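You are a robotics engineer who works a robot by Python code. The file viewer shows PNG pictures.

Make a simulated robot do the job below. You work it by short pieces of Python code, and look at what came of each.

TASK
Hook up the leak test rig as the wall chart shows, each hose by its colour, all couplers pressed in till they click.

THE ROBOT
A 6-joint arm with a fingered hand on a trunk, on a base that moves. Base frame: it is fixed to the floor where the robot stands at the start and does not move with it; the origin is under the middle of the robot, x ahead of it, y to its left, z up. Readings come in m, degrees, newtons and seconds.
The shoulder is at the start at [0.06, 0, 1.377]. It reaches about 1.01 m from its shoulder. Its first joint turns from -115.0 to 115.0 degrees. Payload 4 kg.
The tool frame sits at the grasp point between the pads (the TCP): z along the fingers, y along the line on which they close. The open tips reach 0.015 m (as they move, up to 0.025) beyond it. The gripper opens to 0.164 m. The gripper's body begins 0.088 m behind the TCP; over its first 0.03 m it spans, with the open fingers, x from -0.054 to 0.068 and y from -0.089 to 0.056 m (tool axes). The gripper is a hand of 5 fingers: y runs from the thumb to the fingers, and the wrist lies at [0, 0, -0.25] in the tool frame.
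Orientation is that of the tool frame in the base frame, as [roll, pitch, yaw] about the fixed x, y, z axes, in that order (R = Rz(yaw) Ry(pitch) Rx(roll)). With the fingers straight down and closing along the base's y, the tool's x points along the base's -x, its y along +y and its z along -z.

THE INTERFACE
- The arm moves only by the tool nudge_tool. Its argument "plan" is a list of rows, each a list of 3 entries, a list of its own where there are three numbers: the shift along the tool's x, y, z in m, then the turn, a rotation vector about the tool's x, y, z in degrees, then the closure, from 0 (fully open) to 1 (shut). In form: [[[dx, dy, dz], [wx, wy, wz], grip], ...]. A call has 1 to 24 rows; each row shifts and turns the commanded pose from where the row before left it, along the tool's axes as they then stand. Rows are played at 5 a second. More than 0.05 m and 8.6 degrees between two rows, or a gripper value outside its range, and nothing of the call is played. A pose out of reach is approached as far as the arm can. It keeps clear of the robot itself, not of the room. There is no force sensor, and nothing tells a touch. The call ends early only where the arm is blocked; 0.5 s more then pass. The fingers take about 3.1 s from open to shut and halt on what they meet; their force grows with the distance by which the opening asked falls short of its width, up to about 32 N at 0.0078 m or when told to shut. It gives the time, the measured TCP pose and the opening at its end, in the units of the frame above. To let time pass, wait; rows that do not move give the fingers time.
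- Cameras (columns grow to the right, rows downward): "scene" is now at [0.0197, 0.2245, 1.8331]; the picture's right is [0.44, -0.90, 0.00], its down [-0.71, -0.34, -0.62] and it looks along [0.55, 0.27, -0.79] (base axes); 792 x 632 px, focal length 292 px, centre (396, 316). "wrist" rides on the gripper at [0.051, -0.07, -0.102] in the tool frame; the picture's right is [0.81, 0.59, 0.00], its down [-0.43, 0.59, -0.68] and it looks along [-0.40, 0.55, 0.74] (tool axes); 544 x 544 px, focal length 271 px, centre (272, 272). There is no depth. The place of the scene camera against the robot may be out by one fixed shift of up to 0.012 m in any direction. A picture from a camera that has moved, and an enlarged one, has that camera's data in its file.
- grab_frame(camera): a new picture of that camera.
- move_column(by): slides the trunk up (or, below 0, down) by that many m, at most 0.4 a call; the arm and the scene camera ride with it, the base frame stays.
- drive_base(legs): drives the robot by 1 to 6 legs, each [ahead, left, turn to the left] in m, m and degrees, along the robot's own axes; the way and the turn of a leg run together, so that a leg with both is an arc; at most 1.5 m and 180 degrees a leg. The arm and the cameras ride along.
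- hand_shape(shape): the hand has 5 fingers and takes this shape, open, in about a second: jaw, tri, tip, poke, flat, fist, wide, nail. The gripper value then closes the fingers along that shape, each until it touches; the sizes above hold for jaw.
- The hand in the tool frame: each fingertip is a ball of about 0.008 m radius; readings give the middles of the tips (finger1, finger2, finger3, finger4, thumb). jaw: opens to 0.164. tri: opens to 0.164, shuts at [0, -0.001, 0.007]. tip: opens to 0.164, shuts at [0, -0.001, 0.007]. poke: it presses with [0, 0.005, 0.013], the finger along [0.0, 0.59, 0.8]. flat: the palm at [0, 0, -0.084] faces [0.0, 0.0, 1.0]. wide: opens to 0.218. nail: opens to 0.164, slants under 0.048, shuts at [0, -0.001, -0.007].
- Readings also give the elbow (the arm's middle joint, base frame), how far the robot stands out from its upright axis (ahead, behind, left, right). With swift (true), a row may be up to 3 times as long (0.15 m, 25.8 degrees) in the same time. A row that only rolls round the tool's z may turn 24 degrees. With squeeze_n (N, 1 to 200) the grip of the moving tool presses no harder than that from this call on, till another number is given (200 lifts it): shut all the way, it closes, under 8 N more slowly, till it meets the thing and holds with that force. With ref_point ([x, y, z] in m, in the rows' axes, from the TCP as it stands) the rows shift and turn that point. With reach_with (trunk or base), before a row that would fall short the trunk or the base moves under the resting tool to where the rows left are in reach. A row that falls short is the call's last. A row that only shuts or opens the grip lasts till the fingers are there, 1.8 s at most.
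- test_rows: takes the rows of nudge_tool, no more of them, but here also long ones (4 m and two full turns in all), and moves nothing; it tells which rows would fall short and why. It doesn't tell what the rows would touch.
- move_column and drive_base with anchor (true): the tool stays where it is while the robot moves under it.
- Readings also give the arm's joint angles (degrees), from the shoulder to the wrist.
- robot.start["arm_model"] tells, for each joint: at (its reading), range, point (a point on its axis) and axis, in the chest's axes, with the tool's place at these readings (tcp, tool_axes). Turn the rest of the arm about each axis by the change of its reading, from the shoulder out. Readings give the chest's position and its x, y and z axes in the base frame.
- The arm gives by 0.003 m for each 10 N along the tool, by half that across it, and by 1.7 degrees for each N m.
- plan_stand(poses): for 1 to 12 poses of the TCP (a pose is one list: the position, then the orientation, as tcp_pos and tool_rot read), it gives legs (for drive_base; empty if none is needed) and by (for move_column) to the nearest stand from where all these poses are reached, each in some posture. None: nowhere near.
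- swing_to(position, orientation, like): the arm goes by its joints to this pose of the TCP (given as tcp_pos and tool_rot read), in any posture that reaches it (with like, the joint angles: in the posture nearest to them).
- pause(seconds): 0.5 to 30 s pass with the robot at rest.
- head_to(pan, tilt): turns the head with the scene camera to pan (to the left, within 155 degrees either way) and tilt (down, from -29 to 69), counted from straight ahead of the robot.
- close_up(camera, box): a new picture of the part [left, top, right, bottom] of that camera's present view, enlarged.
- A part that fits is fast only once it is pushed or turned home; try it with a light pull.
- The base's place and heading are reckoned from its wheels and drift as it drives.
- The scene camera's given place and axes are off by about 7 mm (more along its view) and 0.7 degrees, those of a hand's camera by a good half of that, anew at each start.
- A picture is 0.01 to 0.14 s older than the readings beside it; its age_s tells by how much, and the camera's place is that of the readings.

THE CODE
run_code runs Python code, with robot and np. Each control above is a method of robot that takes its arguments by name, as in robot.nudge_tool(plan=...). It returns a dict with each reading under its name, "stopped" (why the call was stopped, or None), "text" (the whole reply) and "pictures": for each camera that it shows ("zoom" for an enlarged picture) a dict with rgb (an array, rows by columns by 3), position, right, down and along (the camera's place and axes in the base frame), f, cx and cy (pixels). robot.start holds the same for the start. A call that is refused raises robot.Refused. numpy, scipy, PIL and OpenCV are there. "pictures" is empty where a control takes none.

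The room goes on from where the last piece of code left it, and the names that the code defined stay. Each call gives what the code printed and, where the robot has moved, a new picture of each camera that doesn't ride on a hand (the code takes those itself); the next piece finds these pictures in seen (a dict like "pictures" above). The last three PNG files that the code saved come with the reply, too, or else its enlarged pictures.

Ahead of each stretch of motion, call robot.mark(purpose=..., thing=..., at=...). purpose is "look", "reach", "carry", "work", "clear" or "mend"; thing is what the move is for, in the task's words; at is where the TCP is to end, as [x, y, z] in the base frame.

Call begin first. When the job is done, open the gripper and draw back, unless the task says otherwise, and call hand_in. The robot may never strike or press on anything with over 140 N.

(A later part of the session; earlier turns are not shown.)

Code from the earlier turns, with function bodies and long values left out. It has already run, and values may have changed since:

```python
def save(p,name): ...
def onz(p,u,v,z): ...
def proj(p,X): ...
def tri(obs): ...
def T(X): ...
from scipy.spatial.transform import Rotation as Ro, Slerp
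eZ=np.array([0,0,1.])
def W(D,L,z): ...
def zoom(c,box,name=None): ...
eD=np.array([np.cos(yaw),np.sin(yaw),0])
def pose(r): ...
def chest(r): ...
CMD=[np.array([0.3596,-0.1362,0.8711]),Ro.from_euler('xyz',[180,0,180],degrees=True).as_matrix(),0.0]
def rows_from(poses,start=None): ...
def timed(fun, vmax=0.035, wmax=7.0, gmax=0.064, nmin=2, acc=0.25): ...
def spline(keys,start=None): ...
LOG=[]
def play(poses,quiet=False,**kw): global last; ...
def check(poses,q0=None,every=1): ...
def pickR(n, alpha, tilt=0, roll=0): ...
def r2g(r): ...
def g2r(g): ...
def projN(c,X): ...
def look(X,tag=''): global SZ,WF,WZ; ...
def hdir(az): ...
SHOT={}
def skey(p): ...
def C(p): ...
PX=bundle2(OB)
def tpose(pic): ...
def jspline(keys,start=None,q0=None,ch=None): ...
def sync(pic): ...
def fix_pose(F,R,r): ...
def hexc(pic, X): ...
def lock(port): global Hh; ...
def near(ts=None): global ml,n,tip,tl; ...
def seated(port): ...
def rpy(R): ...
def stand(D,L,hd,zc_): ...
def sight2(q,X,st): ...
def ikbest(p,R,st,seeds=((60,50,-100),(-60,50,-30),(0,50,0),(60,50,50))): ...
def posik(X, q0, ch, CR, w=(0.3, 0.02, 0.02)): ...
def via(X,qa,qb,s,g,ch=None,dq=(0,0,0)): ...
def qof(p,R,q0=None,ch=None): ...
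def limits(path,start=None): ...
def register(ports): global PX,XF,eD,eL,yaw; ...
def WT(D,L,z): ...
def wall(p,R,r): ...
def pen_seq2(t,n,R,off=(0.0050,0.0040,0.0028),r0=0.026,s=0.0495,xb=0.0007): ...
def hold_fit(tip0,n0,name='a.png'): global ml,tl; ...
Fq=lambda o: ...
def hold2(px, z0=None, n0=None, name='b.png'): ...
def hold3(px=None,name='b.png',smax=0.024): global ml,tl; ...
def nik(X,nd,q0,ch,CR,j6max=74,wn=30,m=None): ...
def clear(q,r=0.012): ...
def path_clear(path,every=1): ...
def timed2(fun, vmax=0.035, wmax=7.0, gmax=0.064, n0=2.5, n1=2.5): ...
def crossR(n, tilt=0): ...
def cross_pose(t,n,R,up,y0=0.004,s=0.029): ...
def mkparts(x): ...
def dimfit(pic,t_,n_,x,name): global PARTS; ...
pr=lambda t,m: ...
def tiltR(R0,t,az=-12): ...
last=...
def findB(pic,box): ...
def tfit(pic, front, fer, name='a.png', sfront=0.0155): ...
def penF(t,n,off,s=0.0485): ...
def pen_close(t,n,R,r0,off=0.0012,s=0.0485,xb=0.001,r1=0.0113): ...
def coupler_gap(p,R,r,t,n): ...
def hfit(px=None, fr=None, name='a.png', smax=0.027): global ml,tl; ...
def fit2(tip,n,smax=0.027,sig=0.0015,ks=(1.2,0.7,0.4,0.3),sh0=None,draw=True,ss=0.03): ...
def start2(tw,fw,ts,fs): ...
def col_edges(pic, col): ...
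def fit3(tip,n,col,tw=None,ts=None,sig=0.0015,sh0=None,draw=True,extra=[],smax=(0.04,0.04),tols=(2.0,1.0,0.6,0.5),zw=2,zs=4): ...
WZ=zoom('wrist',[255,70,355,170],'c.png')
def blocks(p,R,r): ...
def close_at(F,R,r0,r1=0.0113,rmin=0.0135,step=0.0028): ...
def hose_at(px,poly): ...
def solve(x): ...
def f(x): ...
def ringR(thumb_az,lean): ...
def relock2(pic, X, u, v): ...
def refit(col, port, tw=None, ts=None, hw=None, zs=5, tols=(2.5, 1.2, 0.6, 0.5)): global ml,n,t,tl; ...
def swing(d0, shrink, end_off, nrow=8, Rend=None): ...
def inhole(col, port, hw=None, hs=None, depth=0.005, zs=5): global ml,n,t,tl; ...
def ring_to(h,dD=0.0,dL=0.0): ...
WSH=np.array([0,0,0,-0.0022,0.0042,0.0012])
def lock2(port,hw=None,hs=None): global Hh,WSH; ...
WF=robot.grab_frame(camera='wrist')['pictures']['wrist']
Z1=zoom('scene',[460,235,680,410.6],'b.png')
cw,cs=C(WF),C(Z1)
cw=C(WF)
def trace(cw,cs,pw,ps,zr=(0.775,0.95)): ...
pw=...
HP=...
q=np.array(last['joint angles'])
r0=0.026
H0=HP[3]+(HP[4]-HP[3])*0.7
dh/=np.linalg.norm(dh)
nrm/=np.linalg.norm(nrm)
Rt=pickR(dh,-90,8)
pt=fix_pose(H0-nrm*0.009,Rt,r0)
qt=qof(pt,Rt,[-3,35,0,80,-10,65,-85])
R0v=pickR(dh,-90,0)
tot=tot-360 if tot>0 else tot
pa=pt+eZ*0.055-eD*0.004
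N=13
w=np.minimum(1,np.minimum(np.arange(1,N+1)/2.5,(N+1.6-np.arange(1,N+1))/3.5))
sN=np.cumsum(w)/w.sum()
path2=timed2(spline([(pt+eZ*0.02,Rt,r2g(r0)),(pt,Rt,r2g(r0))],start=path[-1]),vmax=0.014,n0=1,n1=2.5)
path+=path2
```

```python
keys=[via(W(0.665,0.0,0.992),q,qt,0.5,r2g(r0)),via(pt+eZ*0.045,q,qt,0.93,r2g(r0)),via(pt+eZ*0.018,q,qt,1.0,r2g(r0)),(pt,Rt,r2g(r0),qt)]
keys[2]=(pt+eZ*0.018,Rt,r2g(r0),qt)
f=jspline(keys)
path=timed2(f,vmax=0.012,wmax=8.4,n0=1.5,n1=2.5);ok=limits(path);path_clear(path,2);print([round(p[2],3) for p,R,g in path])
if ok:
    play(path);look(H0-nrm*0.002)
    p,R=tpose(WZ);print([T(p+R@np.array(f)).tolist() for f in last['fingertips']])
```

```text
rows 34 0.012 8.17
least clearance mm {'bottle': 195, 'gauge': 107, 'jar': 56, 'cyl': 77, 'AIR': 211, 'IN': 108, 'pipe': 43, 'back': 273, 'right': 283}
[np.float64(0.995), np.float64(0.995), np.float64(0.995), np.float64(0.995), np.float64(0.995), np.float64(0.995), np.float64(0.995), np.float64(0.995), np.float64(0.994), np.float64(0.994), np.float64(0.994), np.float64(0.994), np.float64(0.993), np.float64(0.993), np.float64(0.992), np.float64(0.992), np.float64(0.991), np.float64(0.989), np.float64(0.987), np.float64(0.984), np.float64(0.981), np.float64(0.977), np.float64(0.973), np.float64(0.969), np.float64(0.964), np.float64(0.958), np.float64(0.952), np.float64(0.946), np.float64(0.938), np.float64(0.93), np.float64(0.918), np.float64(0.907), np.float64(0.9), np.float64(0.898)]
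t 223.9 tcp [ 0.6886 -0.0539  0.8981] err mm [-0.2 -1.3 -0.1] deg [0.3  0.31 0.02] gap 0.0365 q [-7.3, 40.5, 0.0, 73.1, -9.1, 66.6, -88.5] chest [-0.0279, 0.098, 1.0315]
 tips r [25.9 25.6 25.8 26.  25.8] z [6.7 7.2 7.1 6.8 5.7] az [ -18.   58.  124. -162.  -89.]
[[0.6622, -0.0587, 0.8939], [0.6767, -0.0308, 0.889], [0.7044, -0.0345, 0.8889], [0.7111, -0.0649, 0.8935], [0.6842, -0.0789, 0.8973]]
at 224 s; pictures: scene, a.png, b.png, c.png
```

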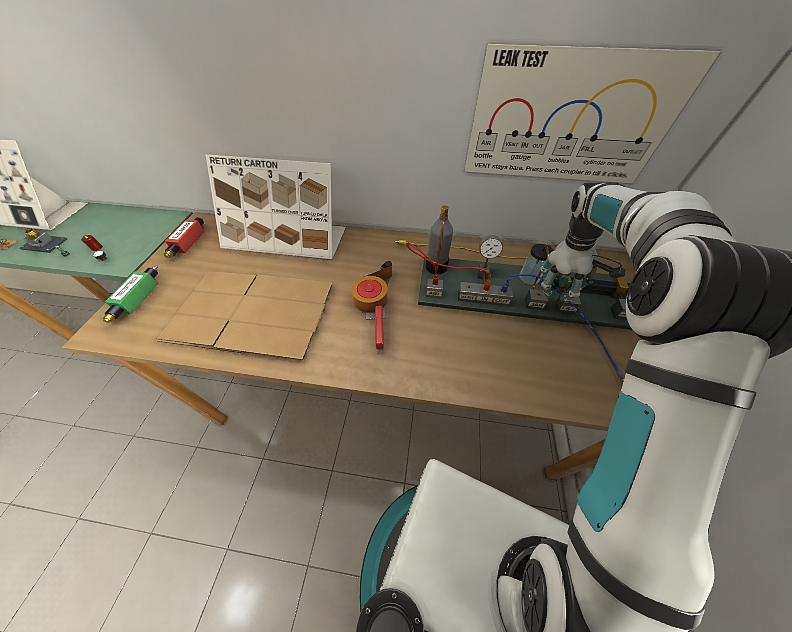

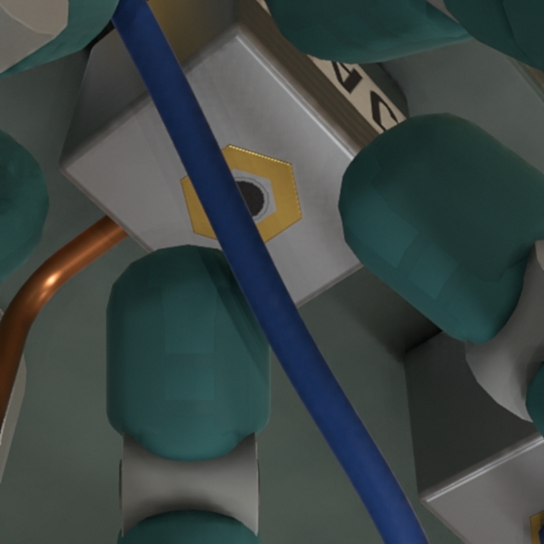

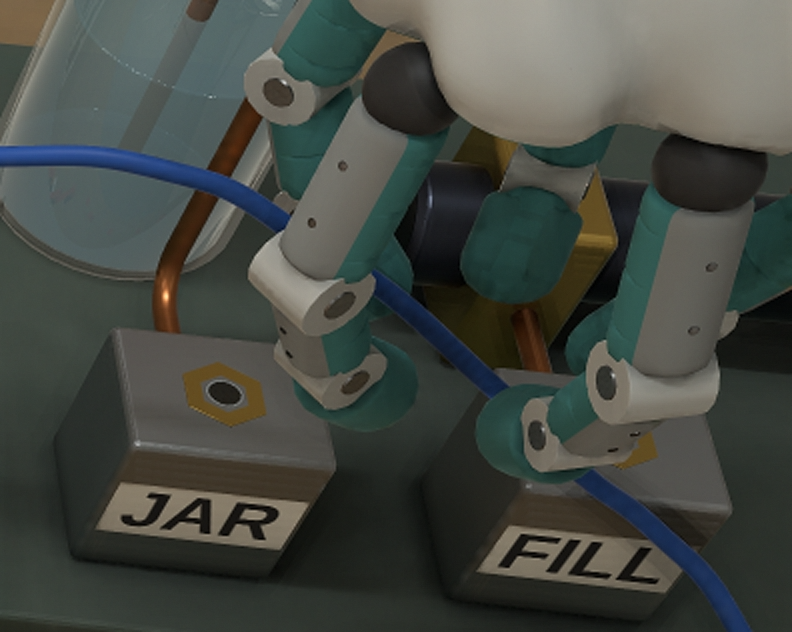

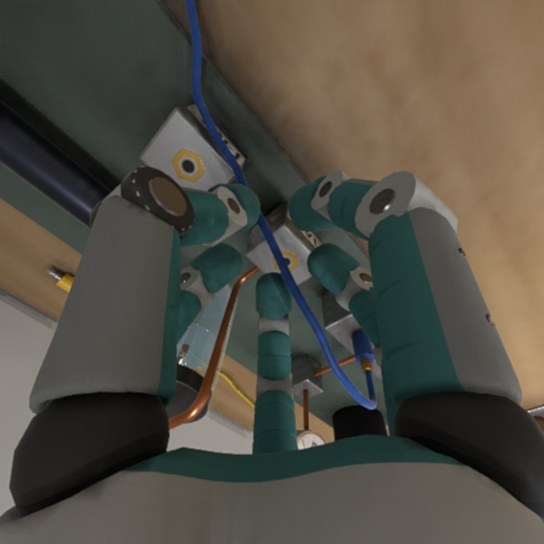

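```python
rl=0.0130;gl=r2g(rl);ch,CR=chest(last);q=np.array(last['joint angles'])
seq=close_at(H0-nrm*0.009,Rt,r0,r1=rl,step=0.0045)
keys=[]
for X,az_,ti in [((0.672,-0.115,0.892),-104,8),((0.60,-0.18,0.872),-116,7),((0.51,-0.232,0.863),-124,5),((0.437,-0.270,0.862),-127,4)]:
    Rk=pickR(hdir(az_),-90,ti);qq=qof(W(*X),Rk,q);keys.append((W(*X),Rk,gl,qq));print(np.round(qq),clear(qq)['right'],round(np.linalg.norm(W(*X)-PX['OUT']-eZ*0.036),3))
path=seq+timed2(jspline(keys,start=seq[-1]),vmax=0.024,n0=2.5,n1=4);ok=limits(path);path_clear(path);print(min(min(blocks(p,R,g2r(g)).values()) for p,R,g in path))
robot.mark(purpose='reach',thing='blue hose: slide the fingers along it to the free coupler',at=[float(x) for x in path[-1][0]])
if ok:
    play(path,squeeze_n=8);look(CMD[0]+CMD[1]@np.array([0,-0.015,0.03]))
```

```text
[ -2.  41.   0.  74.  -9.  65. -87.] 229 0.198
[  7.  36.   0.  85.  -8.  59. -83.] 174 0.281
[ 16.  29.   0.  98.  -6.  54. -85.] 124 0.37
[ 25.  24.   0. 105.  -5.  50. -91.] 86 0.443
rows 22 0.023 2.99
least clearance mm {'bottle': 250, 'gauge': 105, 'jar': 55, 'cyl': 78, 'AIR': 260, 'IN': 116, 'pipe': 45, 'back': 282, 'right': 85}
33.4
t 229.4 tcp [ 0.4359 -0.2713  0.8631] err mm [-1.1 -1.3  1.1] deg [ 0.3  -0.09  0.09] gap 0.0088 q [24.5, 24.1, 0.0, 104.9, -5.6, 50.9, -90.4] chest [-0.0299, 0.0981, 1.0304]
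 tips r [12.3 13.6 13.6 12.3 13.5] z [6.8 7.3 6.1 7.5 6.8] az [ -18.   55.  128. -161.  -88.]
at 229 s; pictures: scene, a.png, b.png, c.png
```

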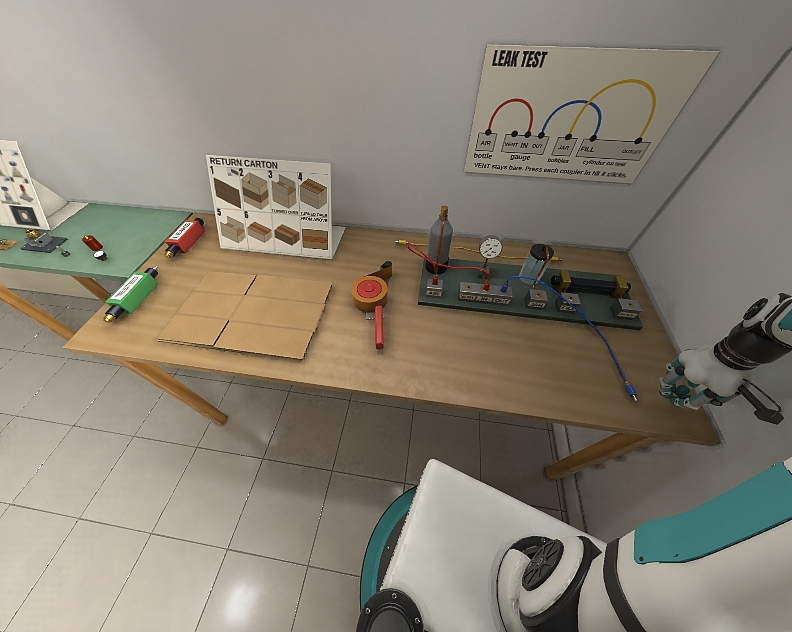

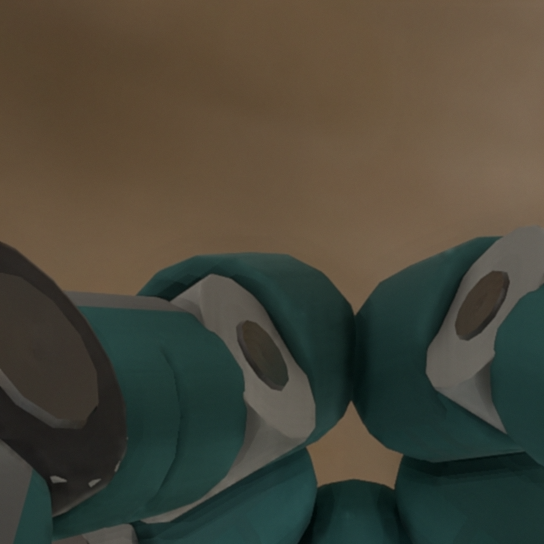

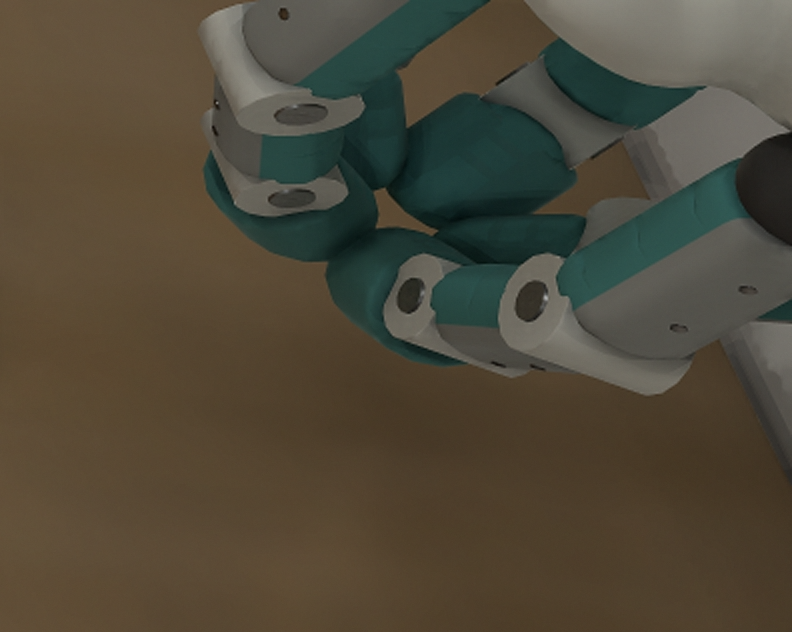

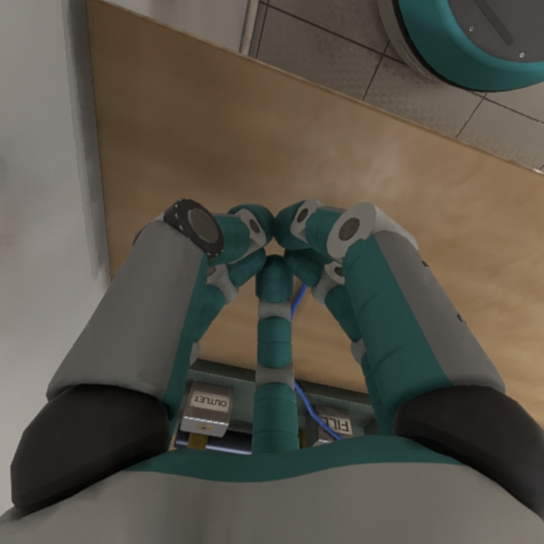

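```python
S=robot.grab_frame(camera='scene')['pictures']['scene'];Z1=zoom('scene',[560,290,700,401.7],'a.png');Z2=zoom('scene',[598,355,660,404.5],'b.png');Wz=zoom('wrist',[240,240,400,400],'c.png')
```

```text
at 229 s; pictures: a.png, b.png, c.png
```

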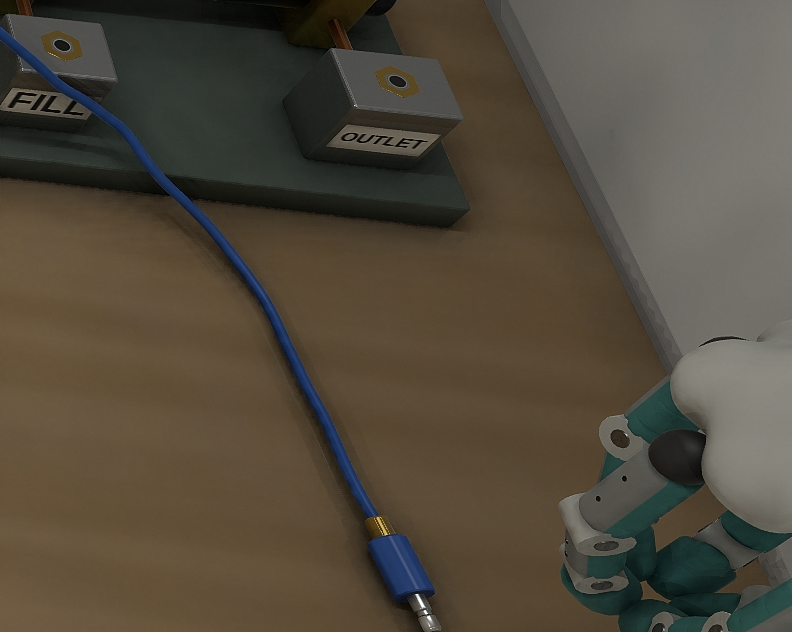

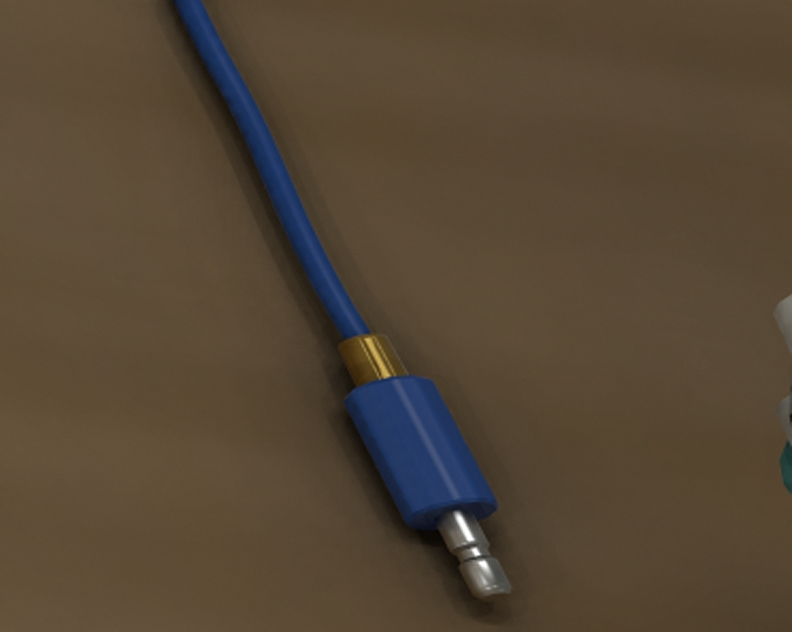

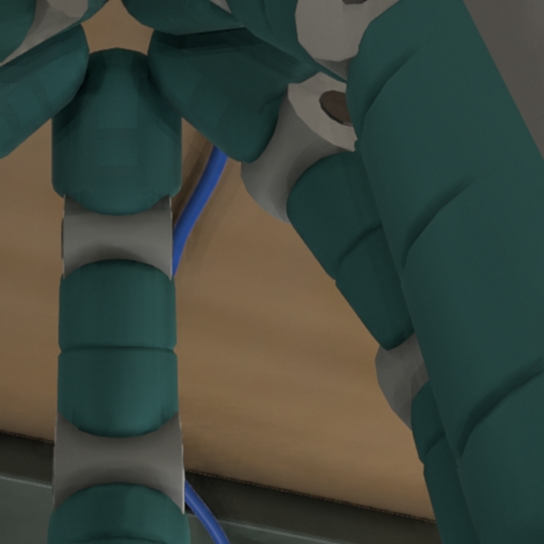

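```python
ch,CR=chest(last);q=np.array(last['joint angles']);CMD[0]=np.array(last['tcp_pos']);cs=C(Z1)
for px,z in [((75,97),0.84),((125,132),0.828),((160,178),0.8115),((205,222),0.797),((262,297),0.786),((320,410),0.784),((374,518),0.788),((432,628),0.787)]: print(px,T(onz(cs,*px,z)))
H0=onz(cs,160,178,0.8115);dh=hdir(-132)*np.cos(np.radians(27))-eZ*np.sin(np.radians(27));nrm=eZ-dh*dh[2];nrm/=np.linalg.norm(nrm)
Rt=pickR(dh,-90,19);pt=fix_pose(H0-nrm*0.008,Rt,r0);qt=qof(pt,Rt,q);print(np.round(qt),clear(qt,r0),blocks(pt,Rt,r0),wall(pt,Rt,r0))
ph=pt+eZ*0.026;qh=qof(ph,Rt,qt)
keys=[via(W(0.58,-0.205,0.875),q,qh,0.65,r2g(r0)),(ph,Rt,r2g(r0),qh)]
path=timed(jspline(keys),vmax=0.035,wmax=7);ok=limits(path);path_clear(path);print(min(min(blocks(p,R,g2r(g)).values()) for p,R,g in path))
robot.mark(purpose='mend',thing='blue hose: thread it through the fingers again',at=[float(x) for x in ph])
if ok:
    play(path,squeeze_n=8);look(H0)
```

```text
(75, 97) [ 0.6783 -0.1123  0.84  ]
(125, 132) [ 0.6696 -0.1398  0.828 ]
(160, 178) [ 0.6563 -0.1615  0.8115]
(205, 222) [ 0.6432 -0.1871  0.797 ]
(262, 297) [ 0.6091 -0.2109  0.786 ]
(320, 410) [ 0.5487 -0.2217  0.784 ]
(374, 518) [ 0.4924 -0.2261  0.788 ]
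(432, 628) [ 0.4428 -0.2351  0.787 ]
[  1.  52.   0.  67. -18.  70. -57.] {'bottle': 330, 'gauge': 208, 'jar': 108, 'cyl': 49, 'AIR': 361, 'IN': 216, 'pipe': 104, 'back': 278, 'right': 182} {'man': 152.0, 'JARb': 60.4, 'FILLb': 9.0, 'OUTLb': 30.7, 'AIRb': 353.8} (np.float64(278.3), np.float64(16.1))
rows 10 0.032 2.64
least clearance mm {'bottle': 335, 'gauge': 214, 'jar': 113, 'cyl': 57, 'AIR': 367, 'IN': 220, 'pipe': 109, 'back': 278, 'right': 86}
17.4
t 232.5 tcp [ 0.6471 -0.1737  0.8428] err mm [-0.4 -1.3 -1. ] deg [0.3  0.12 0.05] gap 0.0349 q [0.6, 50.0, 0.0, 66.6, -18.1, 72.5, -58.1] chest [-0.0279, 0.0988, 1.0315]
 tips r [27.  25.6 26.7 26.3 26.1] z [5.3 7.2 7.2 6.1 7.2] az [ -17.   54.  126. -161.  -91.]
at 233 s; pictures: scene, a.png, b.png, c.png
```

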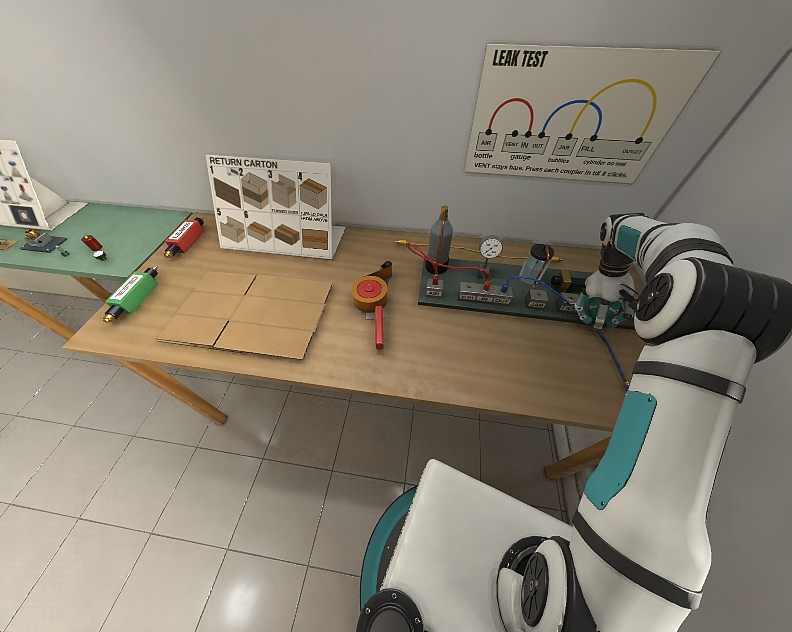

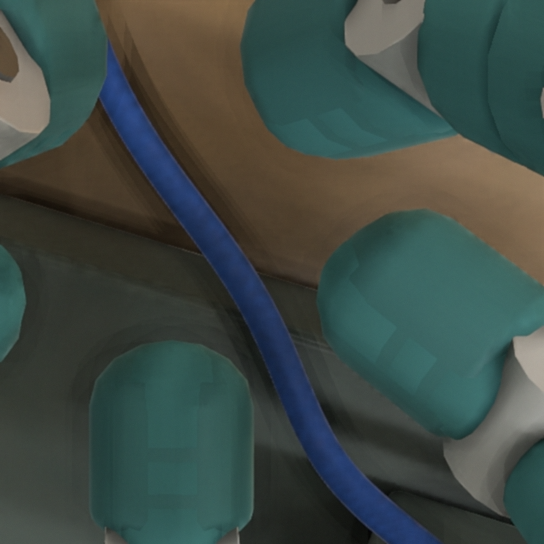

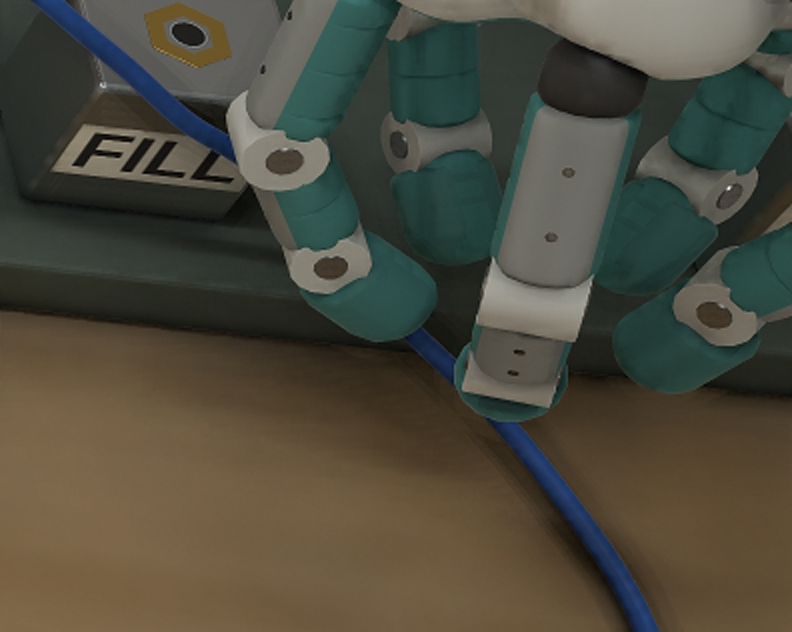

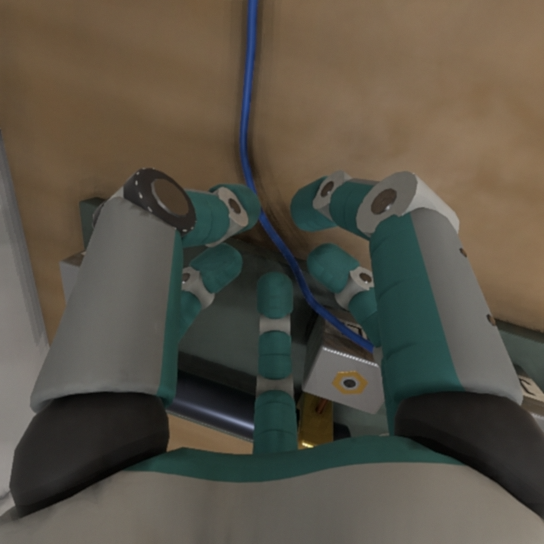

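```python
print(proj(C(WF),PX['FILL']),relock2(WF,PX['FILL'],349,383));SHOT[skey(WZ)]=SHOT[skey(WF)].copy();sync(WZ)
cw,cs=C(WZ),C(Z1)
pw=[(105,70),(135,130),(175,190),(215,240),(250,295),(280,355),(305,420),(335,470),(380,512),(425,542)]
HP=trace(cw,cs,pw,[(110,118),(125,132),(142,153),(160,178),(182,199),(205,222),(222,243)],zr=(0.78,0.85))
p,R=tpose(WZ);print([T(p+R@np.array(f)).tolist() for f in last['fingertips']])
X,e=tri([(cw,0,197),(cs,215,203)]);print(T(onz(cw,0,197,0.78)),T(onz(cw,315,289,0.78)),T(onz(cs,215,204,0.78)),T(onz(cs,215,183,0.792)))
```

```text
[347.78672988 383.48794522] [-0.7  0.3  0.1]
sync shift mm [ 0.8 -0.  -0.5] cam-vs-reading [1.2 1.2 0.6] [-0.15  0.03  0.06]
(110, 118) [ 0.6795 -0.1358  0.826 ] 0.4
(125, 132) [ 0.6784 -0.1466  0.818 ] 0.9
(142, 153) [ 0.6705 -0.1556  0.8125] 0.5
(160, 178) [ 0.6622 -0.1663  0.8045] 1.0
(182, 199) [ 0.6551 -0.1782  0.7985] 0.5
(205, 222) [ 0.6464 -0.1899  0.793 ] 1.1
(222, 243) [ 0.639  -0.1993  0.787 ] 55.8
[[0.6228, -0.1622, 0.841], [0.6486, -0.1496, 0.8298], [0.6721, -0.1695, 0.8295], [0.6601, -0.1966, 0.8405], [0.6307, -0.1929, 0.8451]]
[ 0.6723 -0.2073  0.78  ] [ 0.6716 -0.1542  0.78  ] [ 0.6695 -0.2073  0.78  ] [ 0.6735 -0.2021  0.792 ]
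at 233 s; pictures: none, as the robot has not moved
```

```python
H0=W(0.6695,-0.157,0.8115);dh=hdir(-130)*np.cos(np.radians(28))-eZ*np.sin(np.radians(28));nrm=eZ-dh*dh[2];nrm/=np.linalg.norm(nrm)
Rt=pickR(dh,-90,20);Ft=H0-nrm*0.0075;pt=fix_pose(Ft,Rt,r0);gl=r2g(0.0113)
seq=timed(spline([(pt+eZ*0.008,Rt,r2g(r0)),(pt,Rt,r2g(r0))]),vmax=0.008)+close_at(Ft,Rt,r0,r1=0.0113,step=0.003)
limits(seq);path_clear(seq);print([blocks(p,R,g2r(g))['FILLb'] for p,R,g in seq],[round(float(wall(p,R,g2r(g))[1])-13,1) for p,R,g in seq])
robot.mark(purpose='mend',thing='blue hose: thread it through the fingers again',at=[float(x) for x in seq[-1][0]])
play(seq,squeeze_n=6);print(last['fingertips']);look(H0)
```

```text
rows 12 0.007 0.69
least clearance mm {'bottle': 307, 'gauge': 186, 'jar': 83, 'cyl': 36, 'AIR': 343, 'IN': 199, 'pipe': 79, 'back': 258, 'right': 182}
[16.2, 13.8, 10.1, 5.7, 3.5, 3.5, 2.8, 2.1, 0.4, -1.3, -3.4, -4.7] [27.7, 25.0, 20.5, 15.1, 8.9, 4.9, 3.6, 4.0, 4.0, 4.0, 3.8, 3.9]
t 235.4 tcp [ 0.6684 -0.1637  0.8174] err mm [ 0.6 -3.4  2.5] deg [-0.3   0.35  0.39] gap 0.0104 q [-1.1, 55.1, 0.0, 61.8, -18.7, 72.8, -57.8] chest [-0.0279, 0.0986, 1.0315]
 tips r [14.3 13.4 13.8 14.7 12.3] z [6.1 6.5 5.9 6.8 6.3] az [ -21.   51.  138. -158.  -91.]
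[[0.0133, -0.0052, 0.0061], [0.0084, 0.0104, 0.0065], [-0.0102, 0.0093, 0.0059], [-0.0136, -0.0055, 0.0068], [-0.0002, -0.0123, 0.0063]]
at 236 s; pictures: scene, a.png, b.png, c.png
```

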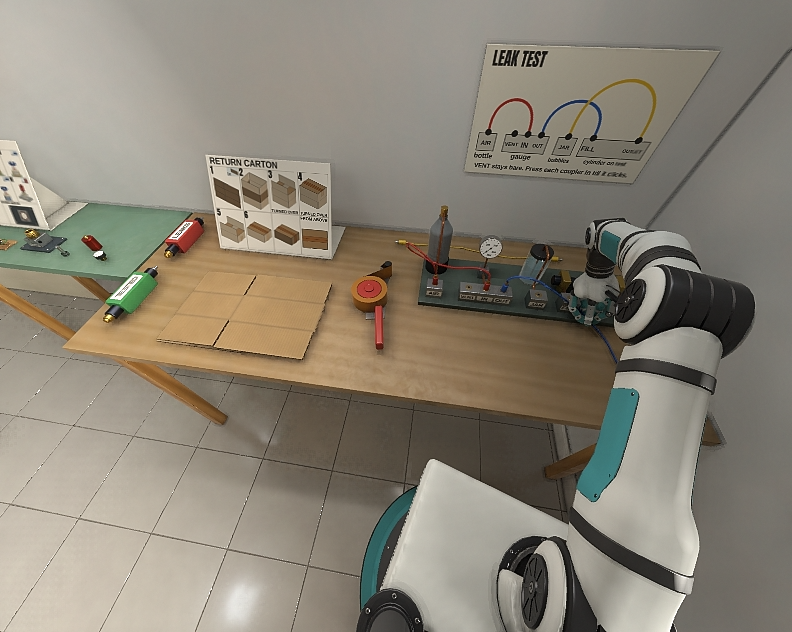

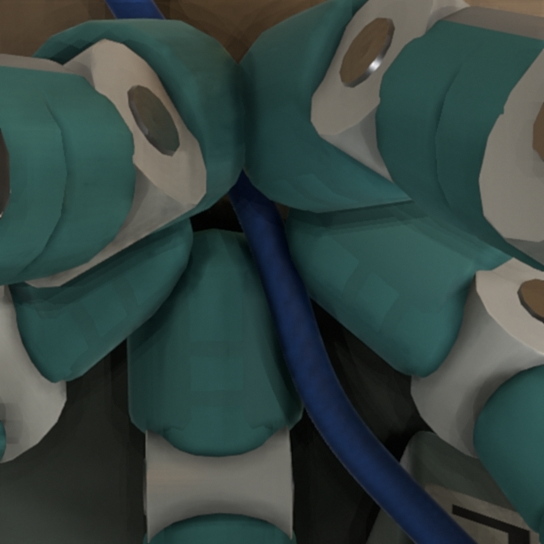

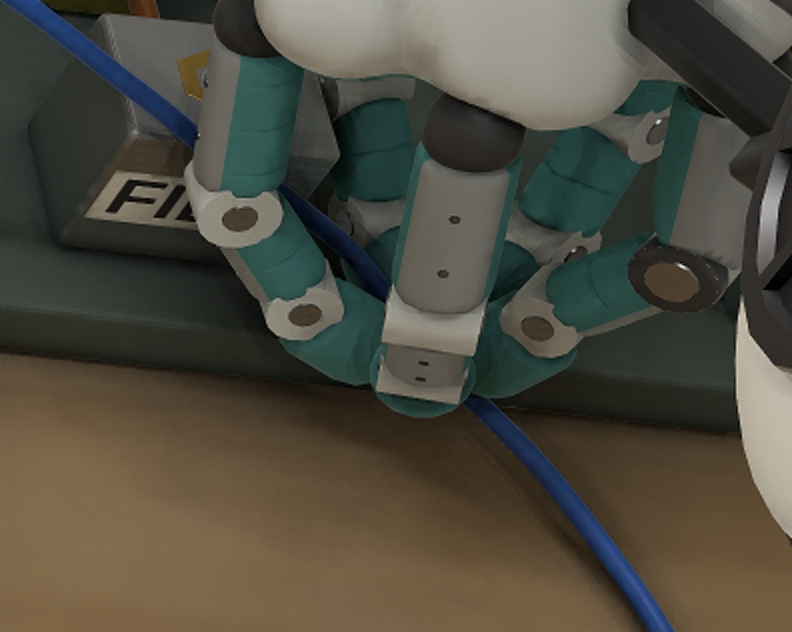

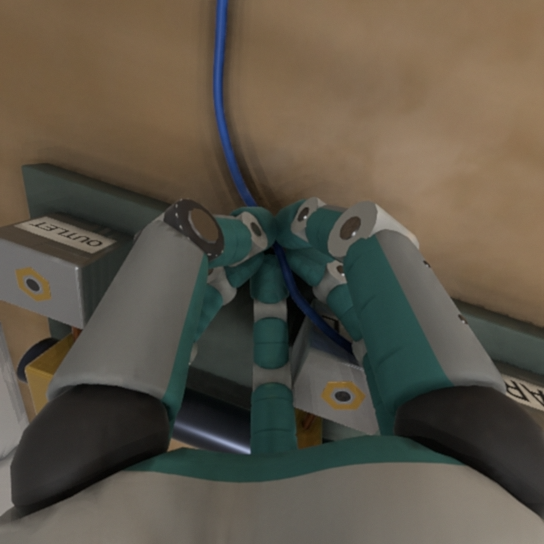

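```python
import inspect
p,R=pose(last);print(T(p),last['opening'] if 'opening' in last else list(last.keys()));print([T(np.array(f)) for f in last['fingertips']])
look(W(0.60,-0.2,0.80))
```

```text
[ 0.6684 -0.1637  0.8174] ['stopped', 'text', 'time_s', 'tcp_pos', 'tool_rot', 'finger_gap', 'shape', 'fingertips', 'joint angles', 'elbow', "joints allow a turn about the tool's z of", 'trunk travel left (down, up)', 'robot x, y, heading', 'stands out', 'chest position', 'chest axes', 'head pan, tilt', 'pictures']
[array([ 0.0112, -0.0088,  0.0061]), array([0.011 , 0.0075, 0.0065]), array([-0.0071,  0.0118,  0.0059]), array([-0.0146, -0.0013,  0.0068]), array([-0.0037, -0.0117,  0.0063])]
at 236 s; pictures: a.png, b.png, c.png
```

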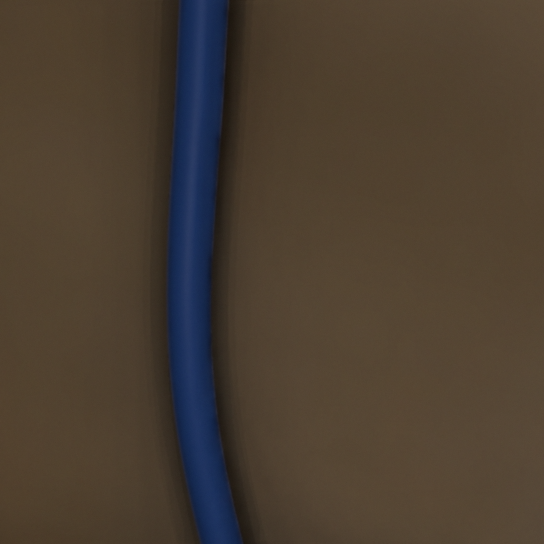

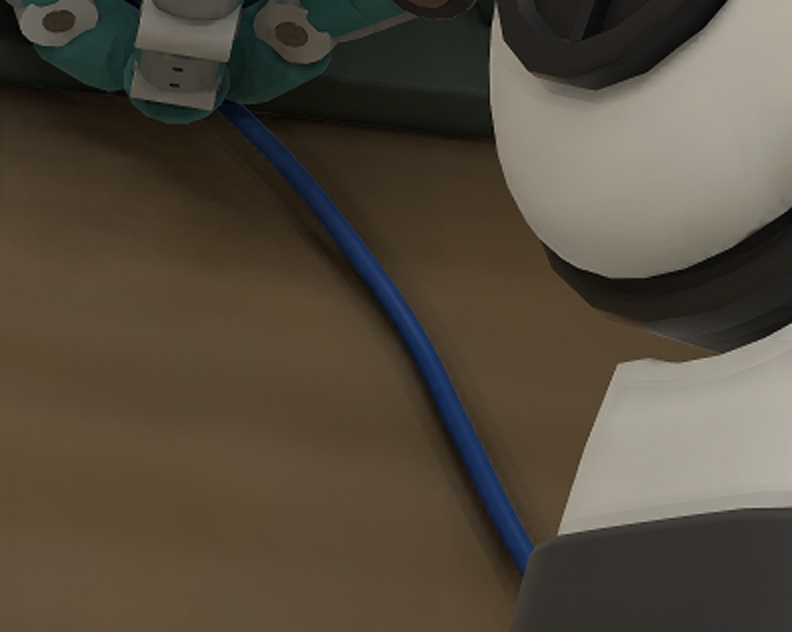

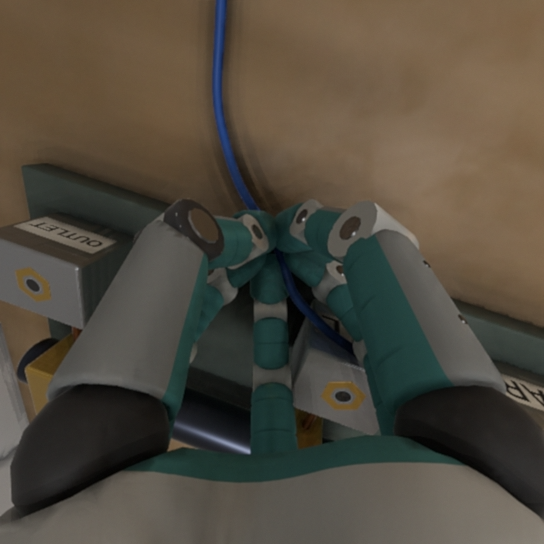

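```python
print(last['fingertips'],last['finger_gap'],last['joint angles'])
z=zoom('wrist',[205,170,355,320],'a.png')
S=robot.grab_frame(camera='scene')['pictures']['scene'];save(S,'b.png')
z2=zoom('scene',[330,190,570,380],'c.png')
```

```text
[[0.0133, -0.0052, 0.0061], [0.0084, 0.0104, 0.0065], [-0.0102, 0.0093, 0.0059], [-0.0136, -0.0055, 0.0068], [-0.0002, -0.0123, 0.0063]] 0.0104 [-1.1, 55.1, 0.0, 61.8, -18.7, 72.8, -57.8]
at 236 s; pictures: a.png, b.png, c.png
```

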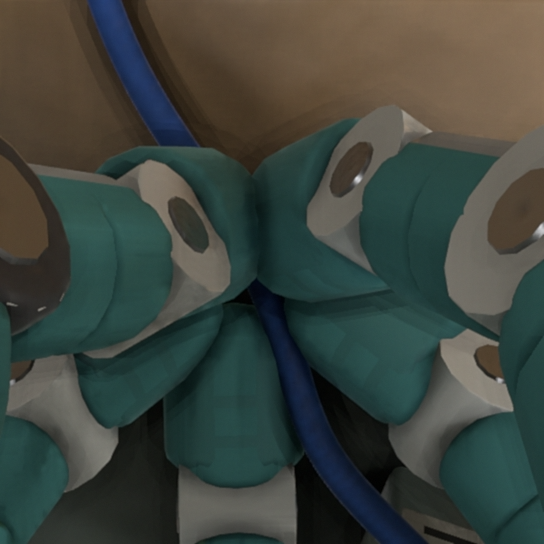

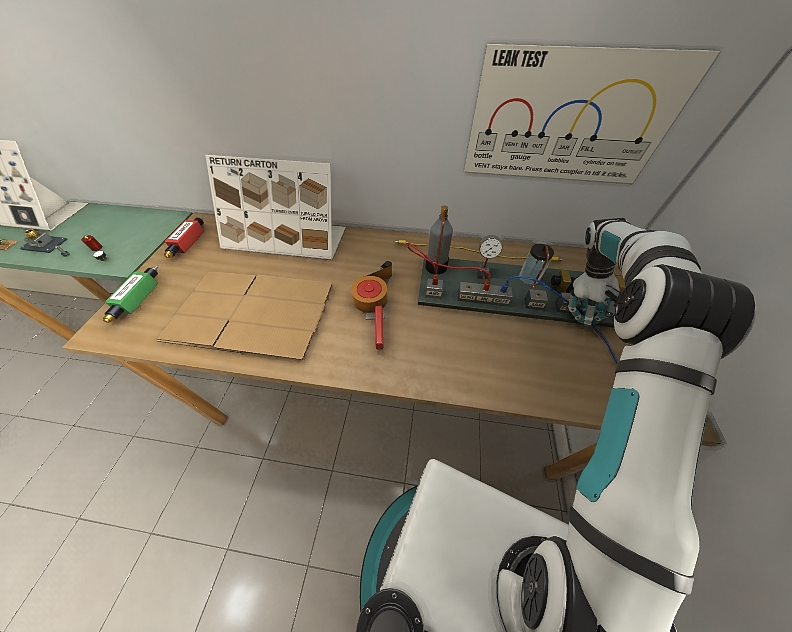

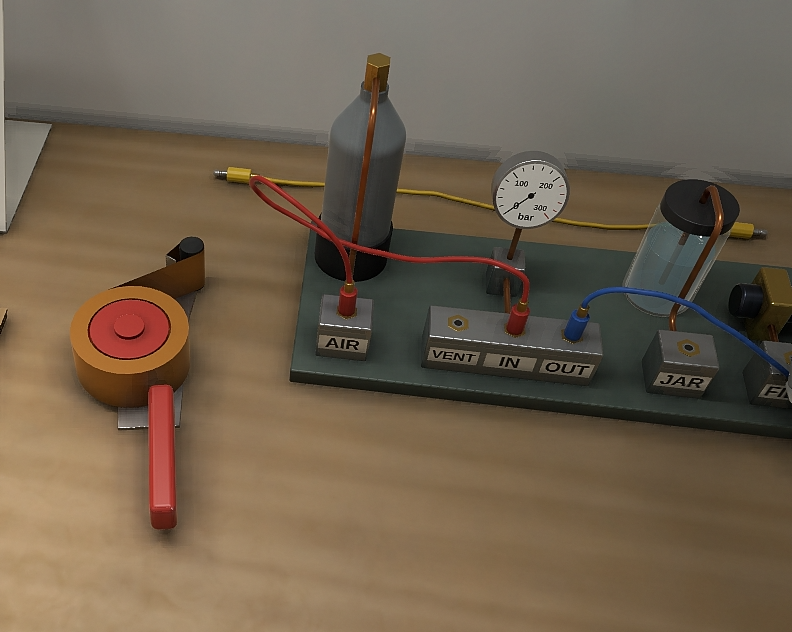

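```python
for r in LOG[-32:]:
    ft=np.array(r['fingertips']);p,R=pose(r)
    print(round(r['time_s'],1),T(p),'tilt',round(np.degrees(np.arccos(-R[2,2]))),'gap',r['finger_gap'],np.round(np.hypot(ft[:,0],ft[:,1])*1000,1),'f2-f3',round(np.linalg.norm(ft[1]-ft[2])*1000,1),np.round(r['joint angles']))
```

```text
108.5 [ 0.9685 -0.1768  1.1214] tilt 91 gap 0.0056 [11.1 12.6 14.  11.6 13.2] f2-f3 18.1 [ -23.   35.    0.   86. -101.   74.  -51.]
113.3 [ 0.9545 -0.1896  1.4348] tilt 110 gap 0.0059 [14.4 11.9 13.3 13.3 12.5] f2-f3 14.4 [ -19.   19.    0.   77. -117.   61.  -73.]
119.8 [ 0.9459 -0.1975  0.815 ] tilt 0 gap 0.0465 [30.8 30.5 30.  31.2 31.1] f2-f3 36.8 [-2. 58.  0. 55.  0. 67.  4.]
123.5 [ 0.9467 -0.1967  0.8004] tilt 0 gap 0.0128 [16.2 16.4 19.7 16.9  6.3] f2-f3 19.8 [-2. 59.  0. 55.  0. 66.  4.]
125.4 [ 0.9438 -0.1956  0.8445] tilt 0 gap 0.0 [13.  10.6 11.7 12.2  4. ] f2-f3 13.8 [-2. 55.  0. 55.  0. 70.  4.]
127.7 [ 0.9455 -0.1965  0.7958] tilt 0 gap 0.0434 [29.1 29.8 29.8 29.6 29.5] f2-f3 33.9 [-2. 59.  0. 56. -0. 65. -1.]
130.3 [ 0.9453 -0.1954  0.7952] tilt 0 gap 0.0133 [14.1 19.7 19.1 14.8  8. ] f2-f3 16.6 [-2. 59.  0. 56. -0. 65. -0.]
133.2 [ 0.9437 -0.1945  0.8313] tilt 0 gap 0.0002 [10.6  8.9  9.7  8.9  5.2] f2-f3 11.5 [-2. 56.  0. 56. -0. 68. -1.]
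136.9 [ 0.913  -0.246   1.1282] tilt 25 gap 0.0002 [9.6 8.7 9.4 6.6 3.5] f2-f3 9.6 [ 3. 24.  0. 69.  1. 62. -6.]
141.5 [ 0.8892 -0.2403  1.4358] tilt 49 gap 0.0002 [9.6 8.7 9.7 6.6 3.5] f2-f3 9.7 [ 4. 20.  0. 37.  3. 74. -6.]
163.3 [0.55   0.1923 0.8014] tilt 0 gap 0.0002 [9.6 8.7 9.7 6.6 3.5] f2-f3 9.7 [-29.  28.   0. 109.  -0.  43.  18.]
166.8 [0.5504 0.1908 0.8   ] tilt 0 gap 0.0474 [30.5 30.2 30.4 30.  30.7] f2-f3 36.5 [-29.  29.   0. 109.  -0.  43.  18.]
170.2 [0.5585 0.196  0.8125] tilt 37 gap 0.0346 [25.9 25.8 26.1 25.1 25.8] f2-f3 30.2 [-12.  34.   0. 107.  46.  56.  48.]
178.2 [0.5548 0.1863 0.8002] tilt 37 gap 0.0244 [ 5.7 12.7 10.5  6.8 11.6] f2-f3 18.4 [-11.  36.   0. 106.  45.  57.  46.]
180.2 [0.5561 0.1856 0.8263] tilt 37 gap 0.0244 [ 5.7 12.7 10.5  6.8 11.6] f2-f3 18.4 [-11.  33.   0. 106.  43.  59.  48.]
186.0 [0.703  0.0656 0.9067] tilt 57 gap 0.0105 [ 7.7 14.9 13.6  8.6 11. ] f2-f3 15.3 [   4.   37.    0.   96.   71.   60. -118.]
191.1 [0.7164 0.0764 0.8804] tilt 36 gap 0.028 [21.9 22.2 22.  21.4 21.4] f2-f3 26.3 [-3. 47.  0. 72. 38. 70. 67.]
193.4 [0.7155 0.0694 0.861 ] tilt 36 gap 0.0102 [13.5 12.2 13.5 11.4 12.3] f2-f3 18.3 [-2. 49.  0. 72. 38. 70. 66.]
195.8 [0.7148 0.0169 0.8625] tilt 36 gap 0.0064 [12.9 13.4 11.8 12.6 11.2] f2-f3 15.6 [ 2. 51.  0. 68. 37. 73. 64.]
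198.1 [0.7119 0.0499 0.8622] tilt 42 gap 0.0321 [24.2 24.9 24.  23.2 23.9] f2-f3 27.8 [ 1. 55.  0. 63. 41. 80. 59.]
199.7 [0.7068 0.06   0.8694] tilt 39 gap 0.017 [15.1 16.2 16.4 15.7 17.3] f2-f3 19.3 [-1. 50.  0. 69. 39. 75. 61.]
203.1 [0.7014 0.0648 0.9251] tilt 4 gap 0.0067 [12.5 12.2 11.  12.9 11.8] f2-f3 15.0 [-16.  40.   0.  69.  -3.  73. 128.]
205.0 [0.6989 0.0497 0.8982] tilt 4 gap 0.0062 [12.5 10.6 11.6 12.9 11.8] f2-f3 14.1 [-15.  41.   0.  71.  -4.  69. 127.]
207.3 [0.7143 0.0764 0.9028] tilt 4 gap 0.0062 [12.5 10.5 12.  12.9 11.8] f2-f3 13.7 [-17.  44.   0.  66.  -3.  72. 129.]
209.6 [0.7127 0.0796 0.887 ] tilt 4 gap 0.0001 [ 8.4 10.1  9.2  8.4  7.2] f2-f3 11.3 [-17.  45.   0.  67.  -3.  70. 129.]
211.3 [0.7137 0.0812 0.8835] tilt 4 gap 0.0001 [ 8.4 10.1  9.2  8.4  7.2] f2-f3 11.3 [-17.  45.   0.  68.  -3.  69. 129.]
212.5 [0.7143 0.0814 0.8838] tilt 4 gap 0.0001 [ 8.4 10.1  9.2  8.4  7.2] f2-f3 11.3 [-17.  45.   0.  67.  -3.  70. 130.]
216.1 [0.6475 0.0458 0.9953] tilt 0 gap 0.0365 [25.9 25.6 25.8 26.  25.8] f2-f3 27.9 [-13.  27.   0.  80.  -0.  73. 156.]
223.9 [ 0.6886 -0.0539  0.8981] tilt 8 gap 0.0365 [25.9 25.6 25.8 26.  25.8] f2-f3 27.9 [ -7.  40.   0.  73.  -9.  67. -88.]
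229.4 [ 0.4359 -0.2713  0.8631] tilt 4 gap 0.0088 [12.3 13.6 13.6 12.3 13.5] f2-f3 16.1 [ 24.  24.   0. 105.  -6.  51. -90.]
232.5 [ 0.6471 -0.1737  0.8428] tilt 19 gap 0.0349 [27.  25.6 26.7 26.3 26.1] f2-f3 30.8 [  1.  50.   0.  67. -18.  72. -58.]
235.4 [ 0.6684 -0.1637  0.8174] tilt 20 gap 0.0104 [14.3 13.4 13.8 14.7 12.3] f2-f3 18.6 [ -1.  55.   0.  62. -19.  73. -58.]
at 236 s; pictures: none, as the robot has not moved
```

```python
def Fof(p,R,r=0.0135): return p+R@np.array([0.0008,0.809*r,0.007])
print('F now',T(Fof(*pose(last))),'cmd',T(Fof(CMD[0],CMD[1])))
def keyF(D_,L_,z_,az,tl_,g=None):
    R=pickR(hdir(az),-90,tl_);return (W(D_,L_,z_)-R@np.array([0.0008,0.809*0.0135,0.007]),R,gl if g is None else g)
keys=[keyF(0.648,-0.185,0.799,-132,27),keyF(0.611,-0.209,0.795,-135,35),keyF(0.56,-0.221,0.794,-140,42),keyF(0.508,-0.226,0.794,-145,45)]
q=None
for k in keys:
    q=qof(k[0],k[1],q);print(T(k[0]),np.round(q),blocks(k[0],k[1],0.0135),wall(k[0],k[1],0.0135),clear(q))
```

```text
F now [ 0.6729 -0.1571  0.8071] cmd [ 0.6722 -0.1537  0.8046]
[ 0.6442 -0.1904  0.8102] [ -0.  56.   0.  62. -25.  75. -55.] {'man': 159.3, 'JARb': 70.2, 'FILLb': 13.5, 'OUTLb': 19.6, 'AIRb': 358.7} (np.float64(260.1), np.float64(10.7)) {'bottle': 316, 'gauge': 188, 'jar': 95, 'cyl': 54, 'AIR': 347, 'IN': 212, 'pipe': 85, 'back': 260, 'right': 173}
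[ 0.6081 -0.2131  0.807 ] [  0.  57.   0.  65. -31.  78. -50.] {'man': 175.3, 'JARb': 86.3, 'FILLb': 29.3, 'OUTLb': 30.9, 'AIRb': 354.3} (np.float64(270.8), np.float64(6.7)) {'bottle': 323, 'gauge': 187, 'jar': 91, 'cyl': 78, 'AIR': 345, 'IN': 207, 'pipe': 81, 'back': 271, 'right': 152}
[ 0.5579 -0.2238  0.8065] [  1.  55.   0.  72. -35.  81. -43.] {'man': 174.4, 'JARb': 106.1, 'FILLb': 49.0, 'OUTLb': 65.4, 'AIRb': 350.9} (np.float64(294.2), np.float64(4.3)) {'bottle': 334, 'gauge': 194, 'jar': 101, 'cyl': 111, 'AIR': 346, 'IN': 204, 'pipe': 90, 'back': 294, 'right': 141}
[ 0.5062 -0.2282  0.8067] [  3.  51.   0.  80. -36.  81. -38.] {'man': 180.1, 'JARb': 117.4, 'FILLb': 81.6, 'OUTLb': 89.9, 'AIRb': 359.4} (np.float64(329.3), np.float64(3.3)) {'bottle': 357, 'gauge': 217, 'jar': 130, 'cyl': 137, 'AIR': 359, 'IN': 217, 'pipe': 120, 'back': 329, 'right': 134}
at 236 s; pictures: none, as the robot has not moved
```

```python
keys=[keyF(0.648,-0.185,0.799,-130,27),keyF(0.606,-0.211,0.7955,-131,37)]
path=timed2(spline(keys),vmax=0.014,wmax=3.5,n0=3,n1=2)
limits(path);path_clear(path)
robot.mark(purpose='reach',thing='blue hose, second coupler',at=list(keys[-1][0]))
play(path,squeeze_n=6)
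WF=robot.grab_frame(camera='wrist')['pictures']['wrist'];save(WF,'c.png')
z=zoom('wrist',[205,170,355,320],'a.png');z2=zoom('scene',[480,230,680,390],'b.png')
ft=np.array(last['fingertips']);print(np.linalg.norm(ft[1]-ft[2]))
```

```text
rows 9 0.013 2.86
least clearance mm {'bottle': 308, 'gauge': 179, 'jar': 84, 'cyl': 38, 'AIR': 335, 'IN': 196, 'pipe': 77, 'back': 258, 'right': 154}
t 237.7 tcp [ 0.6077 -0.2061  0.8108] err mm [4.  8.8 3.1] deg [-0.7   0.23 -0.19] gap 0.0098 q [-0.7, 55.3, 0.0, 67.6, -33.1, 77.1, -51.4] chest [-0.0301, 0.1008, 1.0311]
 tips r [10.2 13.9  9.8 10.1  8. ] z [4.  6.4 3.7 3.9 4.5] az [  -8.   45.  115. -164.  -89.]
0.014286357128393505
at 238 s; pictures: scene, c.png, a.png, b.png
```

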